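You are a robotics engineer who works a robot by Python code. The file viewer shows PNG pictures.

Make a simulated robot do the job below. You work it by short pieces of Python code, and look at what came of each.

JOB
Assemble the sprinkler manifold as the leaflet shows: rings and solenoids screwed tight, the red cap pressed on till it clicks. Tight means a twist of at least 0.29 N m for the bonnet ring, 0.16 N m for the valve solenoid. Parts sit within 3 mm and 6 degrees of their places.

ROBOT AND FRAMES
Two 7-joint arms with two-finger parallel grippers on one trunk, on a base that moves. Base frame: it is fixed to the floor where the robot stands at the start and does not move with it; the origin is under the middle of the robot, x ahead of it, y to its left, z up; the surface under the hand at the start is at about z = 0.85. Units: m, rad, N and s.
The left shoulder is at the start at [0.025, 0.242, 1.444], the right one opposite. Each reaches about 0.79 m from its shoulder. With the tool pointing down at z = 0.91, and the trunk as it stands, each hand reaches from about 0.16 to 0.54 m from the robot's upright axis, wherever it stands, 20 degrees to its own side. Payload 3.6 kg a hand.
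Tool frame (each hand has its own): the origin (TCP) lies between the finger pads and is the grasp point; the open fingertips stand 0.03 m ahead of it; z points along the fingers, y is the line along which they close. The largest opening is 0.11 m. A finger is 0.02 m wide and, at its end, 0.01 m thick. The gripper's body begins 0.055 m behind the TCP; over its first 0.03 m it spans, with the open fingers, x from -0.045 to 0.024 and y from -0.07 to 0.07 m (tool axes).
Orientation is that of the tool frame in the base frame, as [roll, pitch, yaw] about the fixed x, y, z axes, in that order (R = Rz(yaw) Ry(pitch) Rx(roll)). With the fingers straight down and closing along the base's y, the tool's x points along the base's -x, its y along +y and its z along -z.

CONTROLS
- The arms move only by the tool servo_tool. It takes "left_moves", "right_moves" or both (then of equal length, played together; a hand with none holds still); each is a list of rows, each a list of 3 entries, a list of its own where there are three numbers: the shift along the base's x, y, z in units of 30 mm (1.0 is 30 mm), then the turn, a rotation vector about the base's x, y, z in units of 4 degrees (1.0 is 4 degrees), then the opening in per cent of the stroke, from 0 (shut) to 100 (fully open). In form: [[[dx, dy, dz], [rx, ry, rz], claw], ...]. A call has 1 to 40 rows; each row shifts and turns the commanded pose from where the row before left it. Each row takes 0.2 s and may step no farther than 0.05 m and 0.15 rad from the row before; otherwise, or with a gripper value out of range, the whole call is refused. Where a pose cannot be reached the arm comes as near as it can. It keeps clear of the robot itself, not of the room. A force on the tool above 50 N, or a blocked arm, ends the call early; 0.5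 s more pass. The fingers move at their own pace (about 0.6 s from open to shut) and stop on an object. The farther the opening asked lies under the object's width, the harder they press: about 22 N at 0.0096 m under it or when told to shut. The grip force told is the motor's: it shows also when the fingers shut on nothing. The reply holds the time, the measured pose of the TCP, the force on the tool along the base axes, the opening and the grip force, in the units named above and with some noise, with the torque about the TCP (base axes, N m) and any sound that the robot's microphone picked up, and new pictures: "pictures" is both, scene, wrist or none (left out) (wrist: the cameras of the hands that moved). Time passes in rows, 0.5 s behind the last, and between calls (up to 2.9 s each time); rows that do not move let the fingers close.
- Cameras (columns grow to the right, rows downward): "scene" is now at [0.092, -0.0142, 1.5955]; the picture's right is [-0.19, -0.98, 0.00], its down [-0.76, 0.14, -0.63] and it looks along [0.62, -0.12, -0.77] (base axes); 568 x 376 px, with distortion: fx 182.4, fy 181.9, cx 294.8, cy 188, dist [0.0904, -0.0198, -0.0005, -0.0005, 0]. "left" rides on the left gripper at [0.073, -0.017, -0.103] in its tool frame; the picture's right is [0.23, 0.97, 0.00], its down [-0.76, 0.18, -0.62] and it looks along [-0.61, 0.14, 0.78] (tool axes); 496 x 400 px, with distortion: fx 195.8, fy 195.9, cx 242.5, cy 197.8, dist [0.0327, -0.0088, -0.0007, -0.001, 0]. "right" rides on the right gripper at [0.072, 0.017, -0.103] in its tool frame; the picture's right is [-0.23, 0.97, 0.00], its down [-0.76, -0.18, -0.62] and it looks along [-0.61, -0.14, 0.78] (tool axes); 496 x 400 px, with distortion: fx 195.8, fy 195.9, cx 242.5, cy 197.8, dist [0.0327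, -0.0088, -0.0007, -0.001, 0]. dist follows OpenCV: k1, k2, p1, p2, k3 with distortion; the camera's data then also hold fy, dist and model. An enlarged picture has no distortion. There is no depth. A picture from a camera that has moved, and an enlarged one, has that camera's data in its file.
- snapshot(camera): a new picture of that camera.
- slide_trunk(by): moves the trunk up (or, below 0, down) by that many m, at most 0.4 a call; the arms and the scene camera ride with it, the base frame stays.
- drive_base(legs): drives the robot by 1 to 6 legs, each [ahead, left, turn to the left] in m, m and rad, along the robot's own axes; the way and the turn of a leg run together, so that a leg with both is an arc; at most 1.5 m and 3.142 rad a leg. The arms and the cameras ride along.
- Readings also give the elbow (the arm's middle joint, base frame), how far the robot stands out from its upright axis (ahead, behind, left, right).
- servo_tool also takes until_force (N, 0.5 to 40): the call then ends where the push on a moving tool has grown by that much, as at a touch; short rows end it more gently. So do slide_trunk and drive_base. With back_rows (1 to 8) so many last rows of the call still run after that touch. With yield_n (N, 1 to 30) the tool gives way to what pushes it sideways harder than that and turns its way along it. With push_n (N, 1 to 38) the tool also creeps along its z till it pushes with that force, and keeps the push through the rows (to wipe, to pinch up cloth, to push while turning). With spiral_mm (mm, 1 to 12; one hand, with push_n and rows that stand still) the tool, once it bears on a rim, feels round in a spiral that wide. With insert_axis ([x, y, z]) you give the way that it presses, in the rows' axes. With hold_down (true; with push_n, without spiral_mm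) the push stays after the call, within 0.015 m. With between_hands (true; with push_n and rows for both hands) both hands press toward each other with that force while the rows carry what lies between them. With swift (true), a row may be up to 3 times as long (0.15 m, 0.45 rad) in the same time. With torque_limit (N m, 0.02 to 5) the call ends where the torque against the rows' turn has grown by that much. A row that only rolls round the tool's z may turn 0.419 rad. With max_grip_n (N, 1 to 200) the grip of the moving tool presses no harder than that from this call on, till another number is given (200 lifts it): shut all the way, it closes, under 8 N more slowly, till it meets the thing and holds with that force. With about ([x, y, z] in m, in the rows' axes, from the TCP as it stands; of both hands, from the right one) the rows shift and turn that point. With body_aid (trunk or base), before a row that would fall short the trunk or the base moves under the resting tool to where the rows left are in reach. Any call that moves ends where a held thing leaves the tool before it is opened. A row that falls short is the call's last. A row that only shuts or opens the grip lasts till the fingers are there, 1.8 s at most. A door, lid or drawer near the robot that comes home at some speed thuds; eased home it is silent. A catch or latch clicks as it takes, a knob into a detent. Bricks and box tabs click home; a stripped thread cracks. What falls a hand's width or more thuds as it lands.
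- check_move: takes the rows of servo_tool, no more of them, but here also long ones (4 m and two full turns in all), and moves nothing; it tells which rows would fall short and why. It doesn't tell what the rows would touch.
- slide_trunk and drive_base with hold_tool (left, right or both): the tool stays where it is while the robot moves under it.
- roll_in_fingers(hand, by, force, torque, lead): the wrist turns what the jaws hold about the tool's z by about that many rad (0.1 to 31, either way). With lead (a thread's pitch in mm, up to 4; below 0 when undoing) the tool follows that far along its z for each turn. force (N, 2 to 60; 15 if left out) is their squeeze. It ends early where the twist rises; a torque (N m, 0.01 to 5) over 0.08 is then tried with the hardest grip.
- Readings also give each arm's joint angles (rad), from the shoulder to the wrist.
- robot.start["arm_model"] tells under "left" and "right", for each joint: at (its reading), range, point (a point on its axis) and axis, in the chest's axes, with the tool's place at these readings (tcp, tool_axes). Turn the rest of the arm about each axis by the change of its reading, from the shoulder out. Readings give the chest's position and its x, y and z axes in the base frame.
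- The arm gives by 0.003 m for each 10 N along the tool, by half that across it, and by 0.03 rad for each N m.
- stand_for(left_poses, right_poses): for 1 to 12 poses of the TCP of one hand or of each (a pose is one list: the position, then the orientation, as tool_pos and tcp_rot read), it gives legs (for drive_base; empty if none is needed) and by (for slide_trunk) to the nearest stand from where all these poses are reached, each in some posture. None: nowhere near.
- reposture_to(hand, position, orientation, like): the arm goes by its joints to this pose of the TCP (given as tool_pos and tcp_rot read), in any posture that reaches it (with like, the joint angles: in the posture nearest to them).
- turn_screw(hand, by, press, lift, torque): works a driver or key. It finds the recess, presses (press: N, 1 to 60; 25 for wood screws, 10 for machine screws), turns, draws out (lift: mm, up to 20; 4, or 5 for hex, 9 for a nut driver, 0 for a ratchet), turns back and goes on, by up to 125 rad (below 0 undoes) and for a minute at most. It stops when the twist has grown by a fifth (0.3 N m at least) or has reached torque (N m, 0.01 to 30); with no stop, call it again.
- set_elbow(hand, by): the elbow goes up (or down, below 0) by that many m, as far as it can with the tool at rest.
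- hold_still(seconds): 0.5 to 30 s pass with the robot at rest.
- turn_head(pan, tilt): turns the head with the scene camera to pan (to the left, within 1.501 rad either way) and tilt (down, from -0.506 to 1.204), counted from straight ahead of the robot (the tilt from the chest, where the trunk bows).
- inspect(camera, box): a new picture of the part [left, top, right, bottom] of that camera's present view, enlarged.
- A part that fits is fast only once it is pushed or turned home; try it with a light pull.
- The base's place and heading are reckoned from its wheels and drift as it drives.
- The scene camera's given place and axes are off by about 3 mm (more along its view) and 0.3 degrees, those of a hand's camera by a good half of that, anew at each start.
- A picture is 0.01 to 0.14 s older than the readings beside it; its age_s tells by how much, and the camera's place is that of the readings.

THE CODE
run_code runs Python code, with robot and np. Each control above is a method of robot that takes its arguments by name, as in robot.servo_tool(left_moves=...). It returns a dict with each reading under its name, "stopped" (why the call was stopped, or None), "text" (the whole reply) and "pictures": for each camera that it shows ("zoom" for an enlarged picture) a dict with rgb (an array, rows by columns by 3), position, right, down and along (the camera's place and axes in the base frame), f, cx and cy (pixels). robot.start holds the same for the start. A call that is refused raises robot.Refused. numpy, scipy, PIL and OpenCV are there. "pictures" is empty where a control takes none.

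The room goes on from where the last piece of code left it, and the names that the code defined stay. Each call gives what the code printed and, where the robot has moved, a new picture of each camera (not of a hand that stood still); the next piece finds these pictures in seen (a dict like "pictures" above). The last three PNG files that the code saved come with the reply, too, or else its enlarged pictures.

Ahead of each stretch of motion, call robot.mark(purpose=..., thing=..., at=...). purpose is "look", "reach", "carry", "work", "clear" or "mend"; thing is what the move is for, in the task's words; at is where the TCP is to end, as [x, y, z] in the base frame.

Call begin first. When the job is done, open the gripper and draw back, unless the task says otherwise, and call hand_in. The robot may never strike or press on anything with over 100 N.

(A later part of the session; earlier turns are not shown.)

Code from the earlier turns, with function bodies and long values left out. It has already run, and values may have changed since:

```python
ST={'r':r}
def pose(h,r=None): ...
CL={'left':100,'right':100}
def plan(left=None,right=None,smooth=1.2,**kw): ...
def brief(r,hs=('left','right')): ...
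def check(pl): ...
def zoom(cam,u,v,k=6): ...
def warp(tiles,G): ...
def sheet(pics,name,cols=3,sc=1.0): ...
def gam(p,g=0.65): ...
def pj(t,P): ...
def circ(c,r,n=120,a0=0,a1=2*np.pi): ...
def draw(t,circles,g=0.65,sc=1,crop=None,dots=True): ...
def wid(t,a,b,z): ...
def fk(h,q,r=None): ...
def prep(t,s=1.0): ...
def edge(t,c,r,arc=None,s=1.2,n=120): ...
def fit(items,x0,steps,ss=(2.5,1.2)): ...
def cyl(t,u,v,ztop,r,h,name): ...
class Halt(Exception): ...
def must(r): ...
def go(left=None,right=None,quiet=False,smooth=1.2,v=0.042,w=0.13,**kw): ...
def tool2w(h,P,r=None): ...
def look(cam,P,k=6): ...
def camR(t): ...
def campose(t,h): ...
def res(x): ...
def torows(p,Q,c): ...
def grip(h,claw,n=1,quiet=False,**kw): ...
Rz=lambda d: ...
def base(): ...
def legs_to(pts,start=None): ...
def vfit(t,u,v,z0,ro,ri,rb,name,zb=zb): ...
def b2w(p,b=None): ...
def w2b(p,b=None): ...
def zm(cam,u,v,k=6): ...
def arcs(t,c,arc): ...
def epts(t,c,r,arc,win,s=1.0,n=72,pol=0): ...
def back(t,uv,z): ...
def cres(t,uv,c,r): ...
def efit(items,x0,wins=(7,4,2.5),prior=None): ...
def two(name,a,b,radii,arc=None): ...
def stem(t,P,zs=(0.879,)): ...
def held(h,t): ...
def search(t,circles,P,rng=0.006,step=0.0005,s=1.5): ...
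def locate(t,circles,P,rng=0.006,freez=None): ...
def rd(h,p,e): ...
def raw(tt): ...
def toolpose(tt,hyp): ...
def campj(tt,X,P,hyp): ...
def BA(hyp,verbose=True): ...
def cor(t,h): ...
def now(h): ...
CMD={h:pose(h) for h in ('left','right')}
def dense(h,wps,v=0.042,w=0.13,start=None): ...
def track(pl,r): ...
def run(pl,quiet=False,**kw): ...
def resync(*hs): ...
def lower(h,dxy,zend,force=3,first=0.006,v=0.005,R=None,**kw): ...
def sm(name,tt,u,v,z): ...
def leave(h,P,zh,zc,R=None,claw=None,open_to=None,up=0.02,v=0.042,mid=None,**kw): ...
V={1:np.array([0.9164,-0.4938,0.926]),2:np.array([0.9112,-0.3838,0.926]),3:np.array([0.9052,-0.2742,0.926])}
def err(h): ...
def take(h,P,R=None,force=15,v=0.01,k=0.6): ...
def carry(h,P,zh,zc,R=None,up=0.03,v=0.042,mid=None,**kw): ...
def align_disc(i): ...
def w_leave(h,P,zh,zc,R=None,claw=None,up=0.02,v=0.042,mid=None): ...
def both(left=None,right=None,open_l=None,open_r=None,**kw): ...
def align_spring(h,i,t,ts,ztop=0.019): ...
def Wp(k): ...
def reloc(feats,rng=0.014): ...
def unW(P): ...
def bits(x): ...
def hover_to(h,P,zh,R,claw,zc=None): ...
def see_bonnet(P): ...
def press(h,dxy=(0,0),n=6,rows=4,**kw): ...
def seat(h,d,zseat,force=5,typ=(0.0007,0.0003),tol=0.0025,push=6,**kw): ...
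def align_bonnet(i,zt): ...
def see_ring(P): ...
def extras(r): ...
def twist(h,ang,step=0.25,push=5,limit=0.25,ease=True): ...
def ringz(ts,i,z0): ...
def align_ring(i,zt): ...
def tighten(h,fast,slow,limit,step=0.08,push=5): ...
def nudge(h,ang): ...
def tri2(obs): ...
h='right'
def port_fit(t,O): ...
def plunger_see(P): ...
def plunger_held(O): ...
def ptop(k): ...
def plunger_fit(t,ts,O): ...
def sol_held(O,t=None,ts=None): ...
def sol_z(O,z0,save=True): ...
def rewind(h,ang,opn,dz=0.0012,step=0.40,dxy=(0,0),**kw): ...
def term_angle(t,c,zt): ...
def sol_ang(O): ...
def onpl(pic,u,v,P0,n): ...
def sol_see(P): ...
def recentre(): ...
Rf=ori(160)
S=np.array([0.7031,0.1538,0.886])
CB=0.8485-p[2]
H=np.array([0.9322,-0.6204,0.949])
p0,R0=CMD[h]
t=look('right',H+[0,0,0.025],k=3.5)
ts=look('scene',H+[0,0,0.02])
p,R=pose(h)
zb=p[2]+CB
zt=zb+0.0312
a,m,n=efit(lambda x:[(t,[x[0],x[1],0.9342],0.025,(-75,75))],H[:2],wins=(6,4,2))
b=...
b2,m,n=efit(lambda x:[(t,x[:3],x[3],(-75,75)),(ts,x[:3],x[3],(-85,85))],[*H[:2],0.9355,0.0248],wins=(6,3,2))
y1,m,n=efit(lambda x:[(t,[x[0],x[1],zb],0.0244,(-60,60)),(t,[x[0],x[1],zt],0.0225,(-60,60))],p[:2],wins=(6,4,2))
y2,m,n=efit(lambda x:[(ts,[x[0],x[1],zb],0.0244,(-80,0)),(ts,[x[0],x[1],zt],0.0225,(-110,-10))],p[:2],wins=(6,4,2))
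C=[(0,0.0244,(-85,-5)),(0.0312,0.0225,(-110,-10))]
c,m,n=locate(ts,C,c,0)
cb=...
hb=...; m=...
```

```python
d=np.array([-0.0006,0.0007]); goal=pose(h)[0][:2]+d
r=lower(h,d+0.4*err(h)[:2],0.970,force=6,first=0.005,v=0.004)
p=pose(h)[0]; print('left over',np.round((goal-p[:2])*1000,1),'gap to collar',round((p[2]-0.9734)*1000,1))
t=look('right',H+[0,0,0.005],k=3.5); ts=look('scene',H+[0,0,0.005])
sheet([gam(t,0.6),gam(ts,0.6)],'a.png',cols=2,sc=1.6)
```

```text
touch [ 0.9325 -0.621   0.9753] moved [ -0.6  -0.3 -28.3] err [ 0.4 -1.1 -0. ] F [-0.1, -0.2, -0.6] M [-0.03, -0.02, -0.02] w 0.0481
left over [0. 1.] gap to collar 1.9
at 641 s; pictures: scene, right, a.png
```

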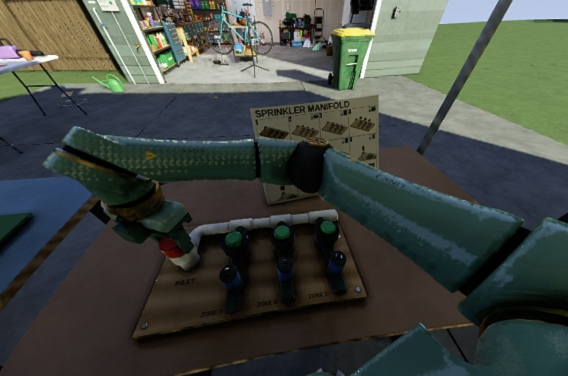

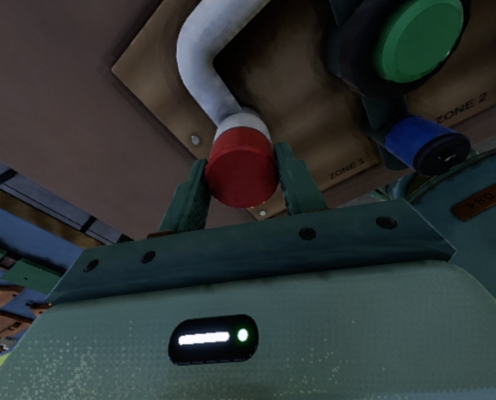

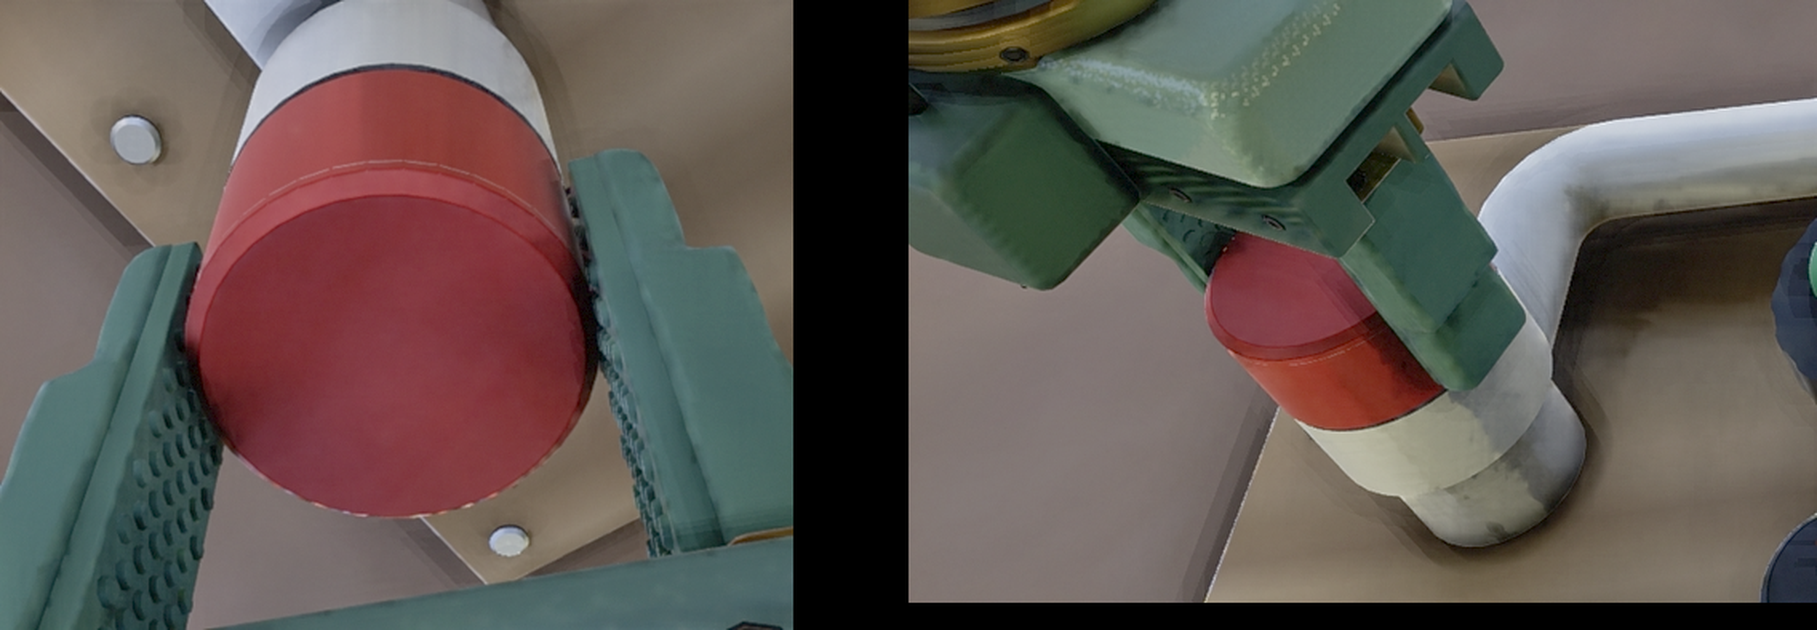

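```python
robot.mark(purpose='work',thing='red cap',at=[H[0],H[1],0.9733])
r=press(h,(0,0),16,6)
print(r['text'])
t=look('right',H+[0,0,0.005],k=3.5); ts=look('scene',H+[0,0,0.005])
sheet([gam(t,0.6),gam(ts,0.6)],'a.png',cols=2,sc=1.6)
```

```text
None [ 0.932  -0.6194  0.9727] moved [-0.5  1.6 -2.6] F [-1.9, -1.3, 15.2] M [0.07, 0.02, 0.01] w 0.0481 t 642.7
['heard: snap']
clock: 642.7
left_tool_pos: [1.1094, -0.8789, 1.041]
left_tcp_rot: [-3.139, -0.003, 0.394]
left_force: [-0.4, 0.2, -0.6]
left_mean force: [0.21, -0.05, -0.04]
left_moment: [0.03, -0.01, 0.02]
left_grip_width: 0.0222
left_gripper_force: 0.1
left_joint angles: [1.943, 1.421, -1.536, 2.023, 2.484, -2.208, 1.407]
left_elbow: [1.389, -0.917, 1.172]
right_tool_pos: [0.932, -0.6194, 0.9727]
right_tcp_rot: [-3.135, -0.001, 2.792]
right_force: [-1.9, -1.3, 15.2]
right_mean force: [-0.91, -1.31, 13.45]
right_moment: [0.07, 0.02, 0.01]
right_grip_width: 0.0481
right_gripper_force: 22.2
right_joint angles: [1.63, -0.12, -1.398, 1.283, -2.468, 2.121, 1.384]
right_elbow: [0.9086, -0.3342, 1.1274]
right joints allow a turn about the tool's z of: [1.745, -4.538]
trunk travel left (down, up): [-0.273, 0.49]
robot x, y, heading: [1.3291, -0.3502, -2.759]
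stands out: [0.534, 0.317, 0.611, 0.301]
chest position: [1.2726, -0.3747, 1.1594]
chest axes: [[-0.914, -0.3672, -0.1726], [0.3729, -0.9279, -0.0002], [-0.1601, -0.0645, 0.985]]
head pan, tilt: [-0.45, 0.749]
heard: snap
stops so far: 1
at 643 s; pictures: scene, a.png
```

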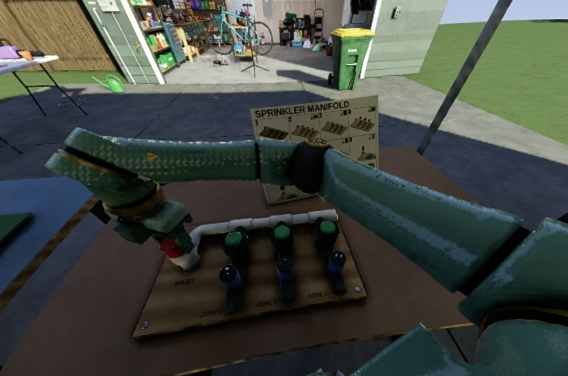

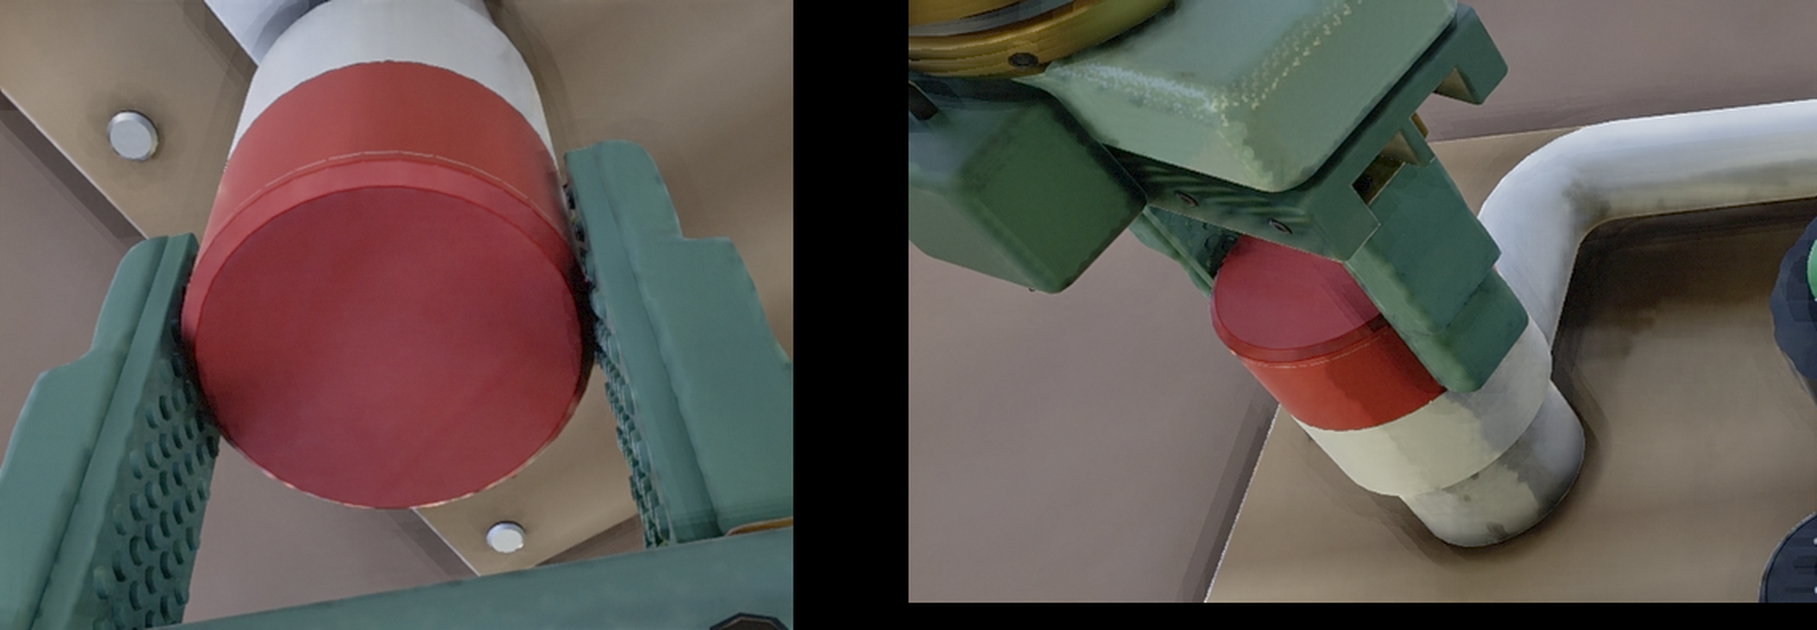

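```python
def lift(dz,n=2):
    rows=[[[0,0,dz/0.03/n],[0,0,0],0]]*n+[[[0,0,0],[0,0,0],0]]*2
    r=must(robot.servo_tool(right_moves=rows)); print(pose(h)[0],'F',r['right_force'],'mean',r.get('right_mean force'),'w',r['right_grip_width'],extras(r)); return r
r=lift(0.003)
Fz=r.get('right_mean force',r['right_force'])[2]
if Fz>-3: r=lift(float(np.clip((Fz+4)*0.0003,0.0008,0.003)))
t=look('right',H+[0,0,0.005],k=3.5); ts=look('scene',H+[0,0,0.005])
sheet([gam(t,0.6),gam(ts,0.6)],'a.png',cols=2,sc=1.6)
```

```text
[ 0.932  -0.6194  0.9727] F [0.2, -1.3, 5.3] mean [-0.58, -1.77, 6.51] w 0.0481 ["right joints allow a turn about the tool's z of: [1.745, -4.538]"]
[ 0.9319 -0.6194  0.9727] F [1.1, 1.8, -1.8] mean [1.53, 1.18, -1.79] w 0.0481 ["right joints allow a turn about the tool's z of: [1.745, -4.538]"]
at 645 s; pictures: scene, a.png
```

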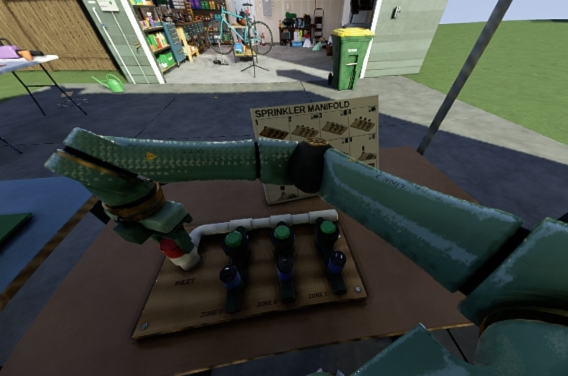

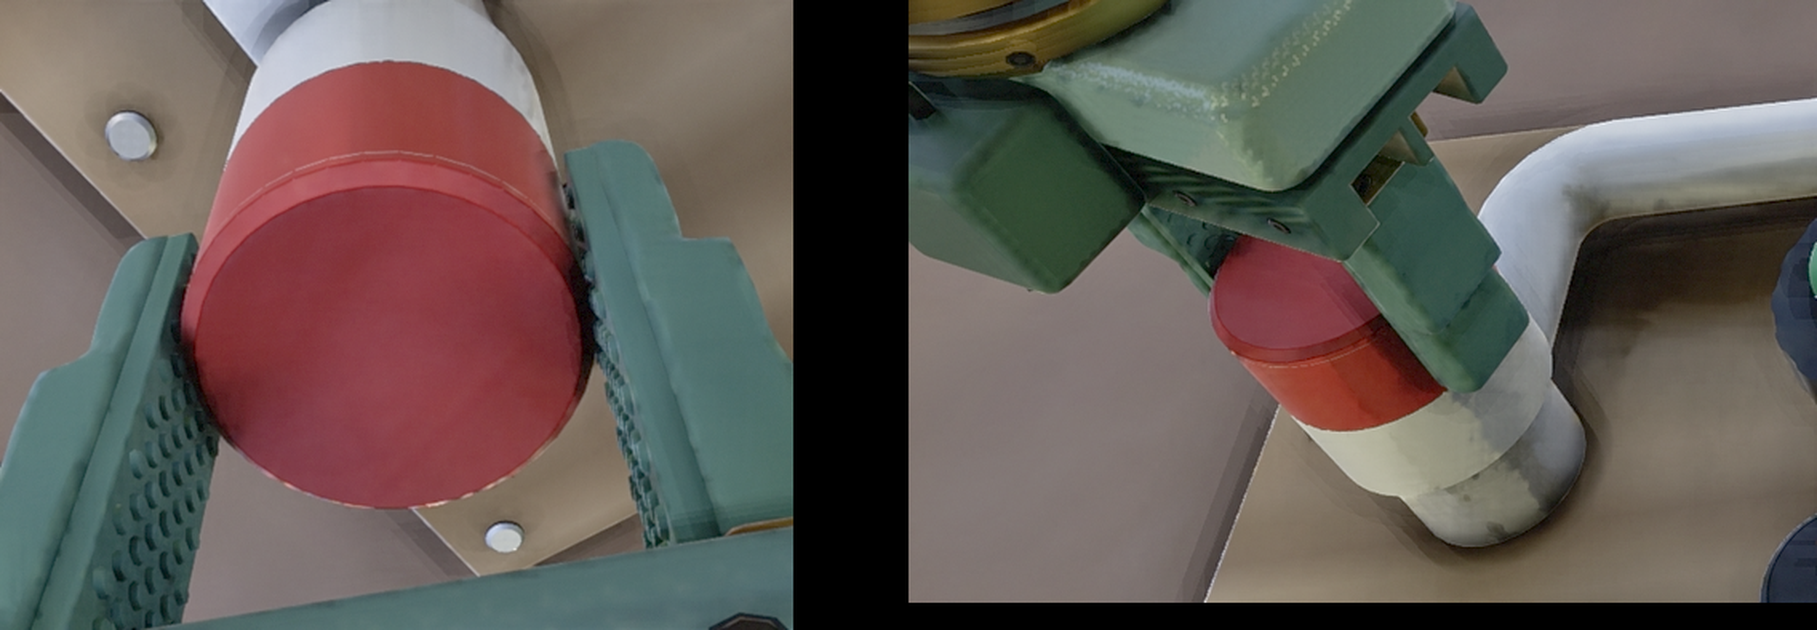

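```python
r=lift(0.001,1)
p=pose(h)[0]
if p[2]<0.9735 and r['right_mean force'][2]<-2.5:
    resync('right'); p,R0=CMD[h]
    robot.mark(purpose='clear',thing='red cap',at=[0.97,-0.10,1.07])
    CL[h]=70
    wps=[([p[0],p[1],p[2]+0.03],R0,70,0.018),([p[0],p[1]+0.015,1.045],R0,70,0.03),([0.90,-0.33,1.07],R0,70,0.042),([0.90,-0.05,1.07],R0,70,0.042)]
    robot.mark(purpose='clear',thing='red cap',at=[0.90,-0.05,1.07])
    pl=plan(right=wps); pl['right_moves'].insert(0,[[0,0,0],[0,0,0],70])
    tx=robot.check_move(**pl)['text']; print(tx); assert 'short' not in tx
    must(run(pl))
    zs=[look('scene',Wp('h')+[0,0,-0.005]),look('scene',0.5*(Wp('v1')+Wp('o1'))),look('scene',0.5*(Wp('v2')+Wp('o2'))),look('scene',0.5*(Wp('v3')+Wp('o3')))]
    sheet([gam(z,0.55) for z in zs],'a.png',cols=2,sc=1.5)
    sheet([gam(look('scene',Wp('v2'),k=2.2),0.6)],'b.png',cols=1,sc=2.5)
```

```text
[ 0.9319 -0.6195  0.9727] F [1.9, 2.7, -4.9] mean [2.35, 2.03, -5.28] w 0.0481 ["right joints allow a turn about the tool's z of: [1.745, -4.538]"]
every row is in reach
right [ 0.8997 -0.0499  1.069 ] yaw 160.0 z [-0.001 -0.007 -1.   ] F [0.0, -0.6, -0.6] M [0.02, -0.01, -0.01] w 0.0771 gf 0.1 
   q [1.744, 1.81, -1.168, 2.285, -2.19, 2.375, 0.354] elb [1.0907, 0.1467, 1.1691]
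t 650.9 base [1.3291, -0.3502, -2.759] chest [1.2716, -0.3758, 1.1571] out [0.454, 0.317, 0.611, 0.618] ["right joints allow a turn about the tool's z of: [2.967, -3.491]", 'stops so far: 1']
   err [-0.2  0.1 -0.8]
at 651 s; pictures: scene, right, a.png, b.png
```

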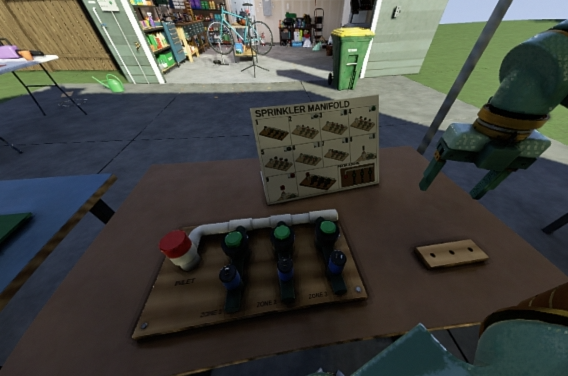

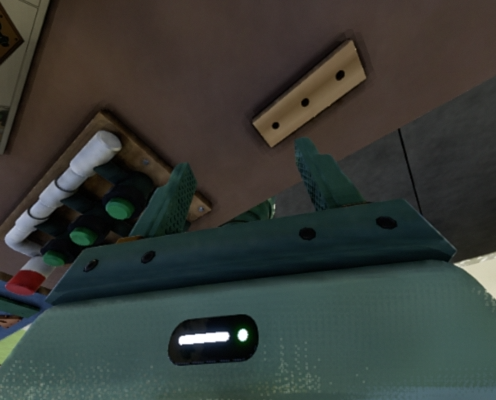

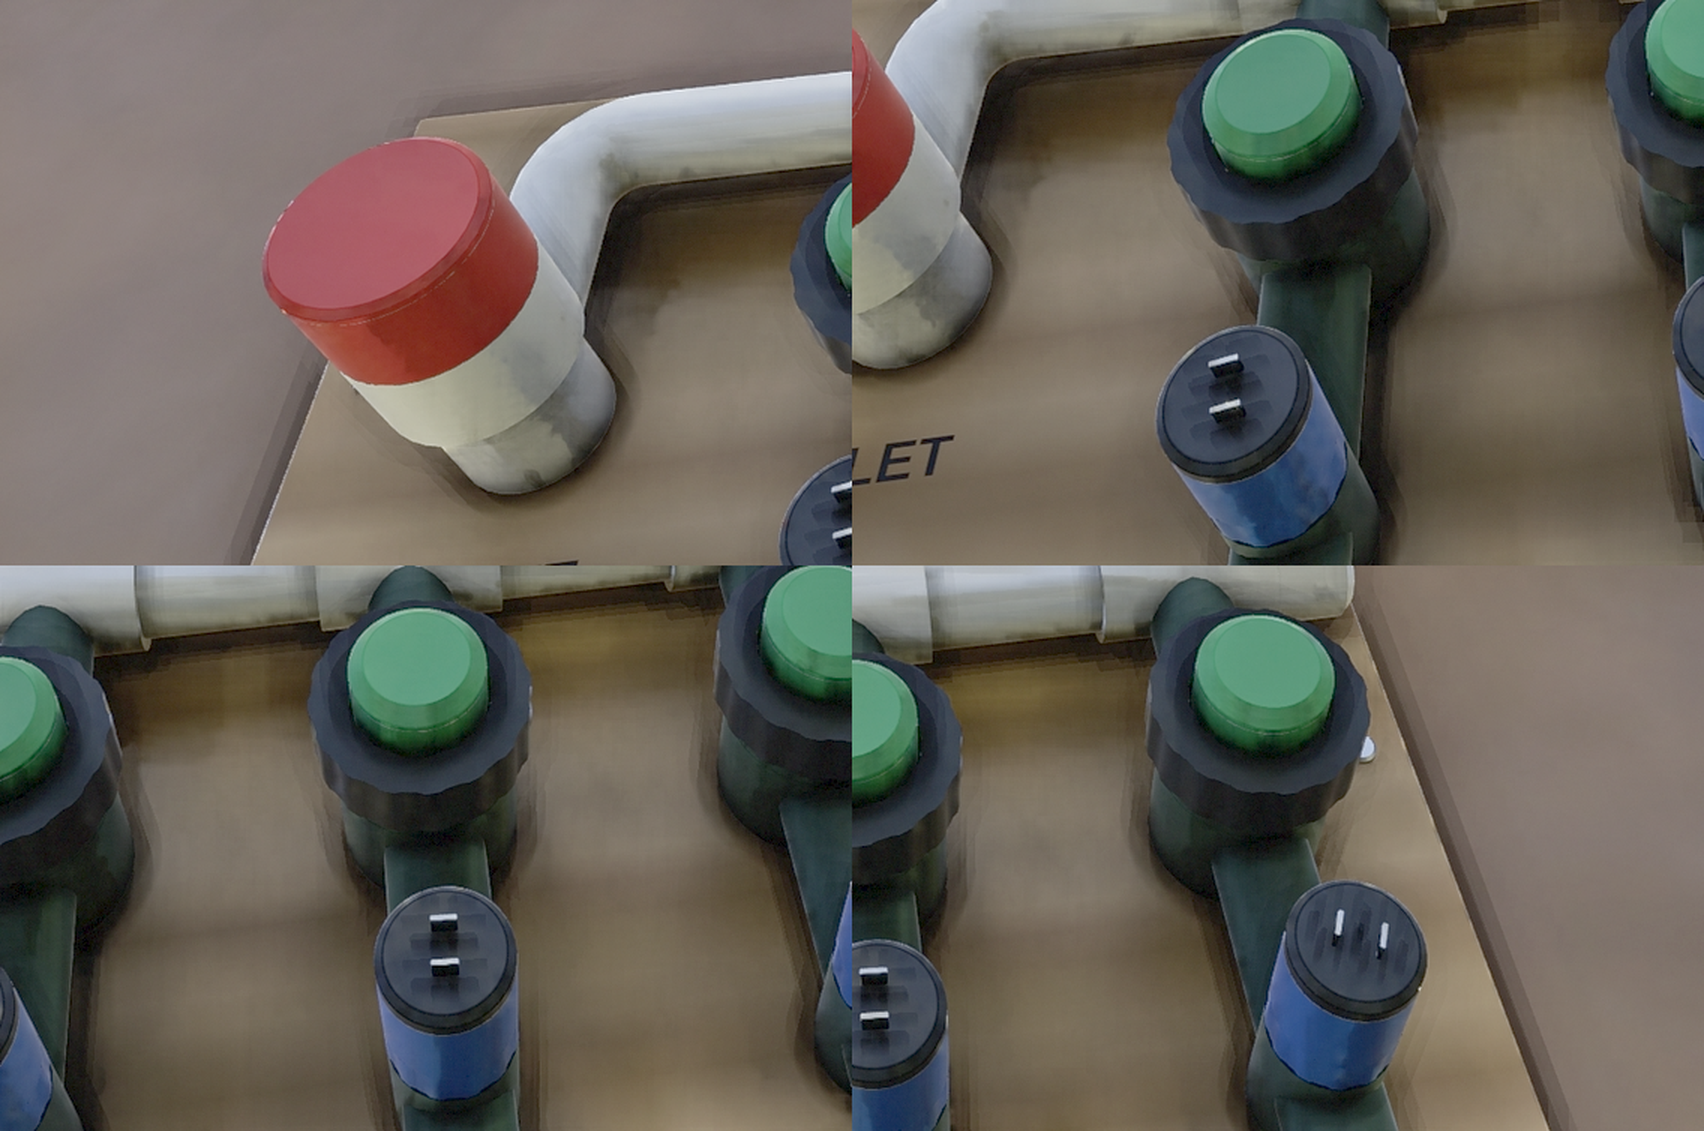

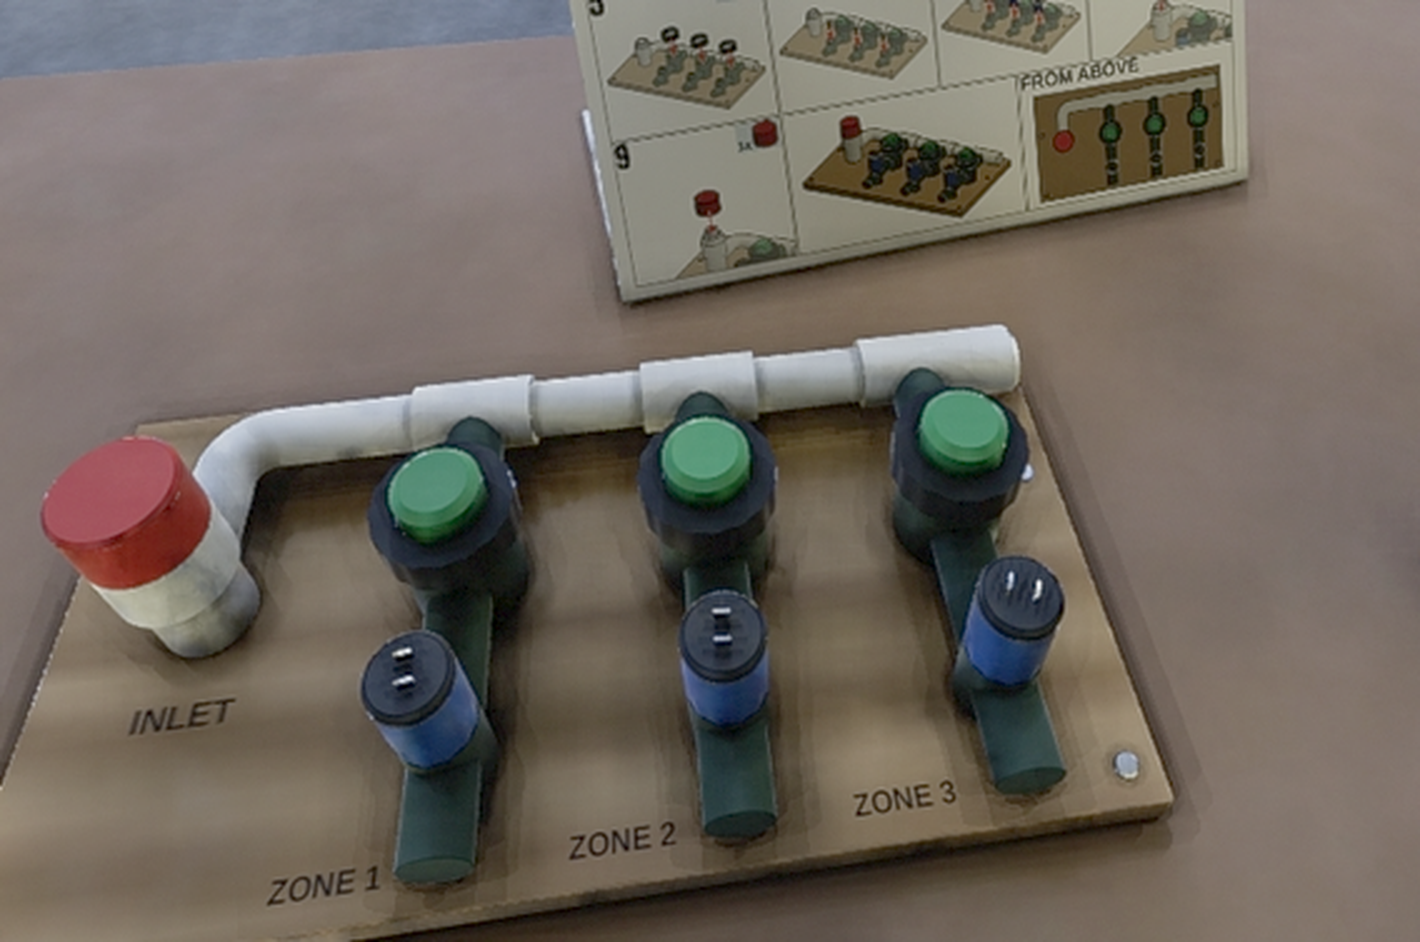

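```python
ims=[]
for i in (1,2,3):
    O=Wp('o%d'%i); tt=look('scene',O+[0,0,0.012])
    y,m,n=efit(lambda x:[(tt,[O[0],O[1],x[0]],0.016,(-60,60))],[0.9455],wins=(5,3,2))
    Vv=Wp('v%d'%i); tv=look('scene',Vv+[0,0,0.01]); V[i]=Vv
    print('zone',i,'solenoid body top',y.round(4),round(m,2),'ring top',ringz(tv,i,0.934))
    ims.append(draw(tt,[([O[0],O[1],y[0]],0.016),([O[0],O[1],0.9084],0.016)],0.5,sc=2.5,crop=(O+[0,0,0.01],250)))
sheet(ims,'a.png',cols=3)
brief(ST['r'])
```

```text
zone 1 solenoid body top [0.9468] 0.24 ring top (np.float64(0.9344), 0.71)
zone 2 solenoid body top [0.9457] 0.27 ring top (np.float64(0.9337), 0.51)
zone 3 solenoid body top [0.9456] 0.24 ring top (np.float64(0.9333), 0.57)
left [ 1.1095 -0.8775  1.0411] yaw 22.6 z [ 0.004  0.004 -1.   ] F [0.3, -0.1, -0.5] M [0.02, 0.01, 0.0] w 0.0222 gf 0.1 
   q [1.946, 1.422, -1.534, 2.023, 2.491, -2.213, 1.41] elb [1.3889, -0.9177, 1.1692]
right [ 0.8997 -0.0499  1.069 ] yaw 160.0 z [-0.001 -0.007 -1.   ] F [0.0, -0.6, -0.6] M [0.02, -0.01, -0.01] w 0.0771 gf 0.1 
   q [1.744, 1.81, -1.168, 2.285, -2.19, 2.375, 0.354] elb [1.0907, 0.1467, 1.1691]
t 650.9 base [1.3291, -0.3502, -2.759] chest [1.2716, -0.3758, 1.1571] out [0.454, 0.317, 0.611, 0.618] ["right joints allow a turn about the tool's z of: [2.967, -3.491]", 'stops so far: 1']
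at 651 s; pictures: a.png
```

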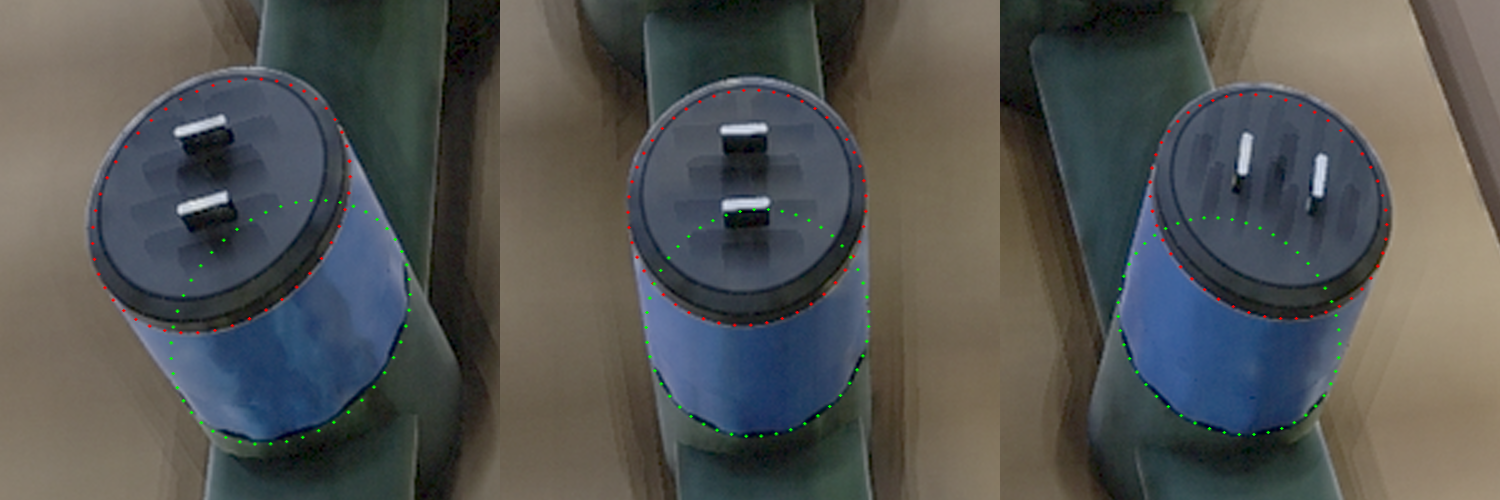

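Request:
hand_in()

```text
Handed in.
```

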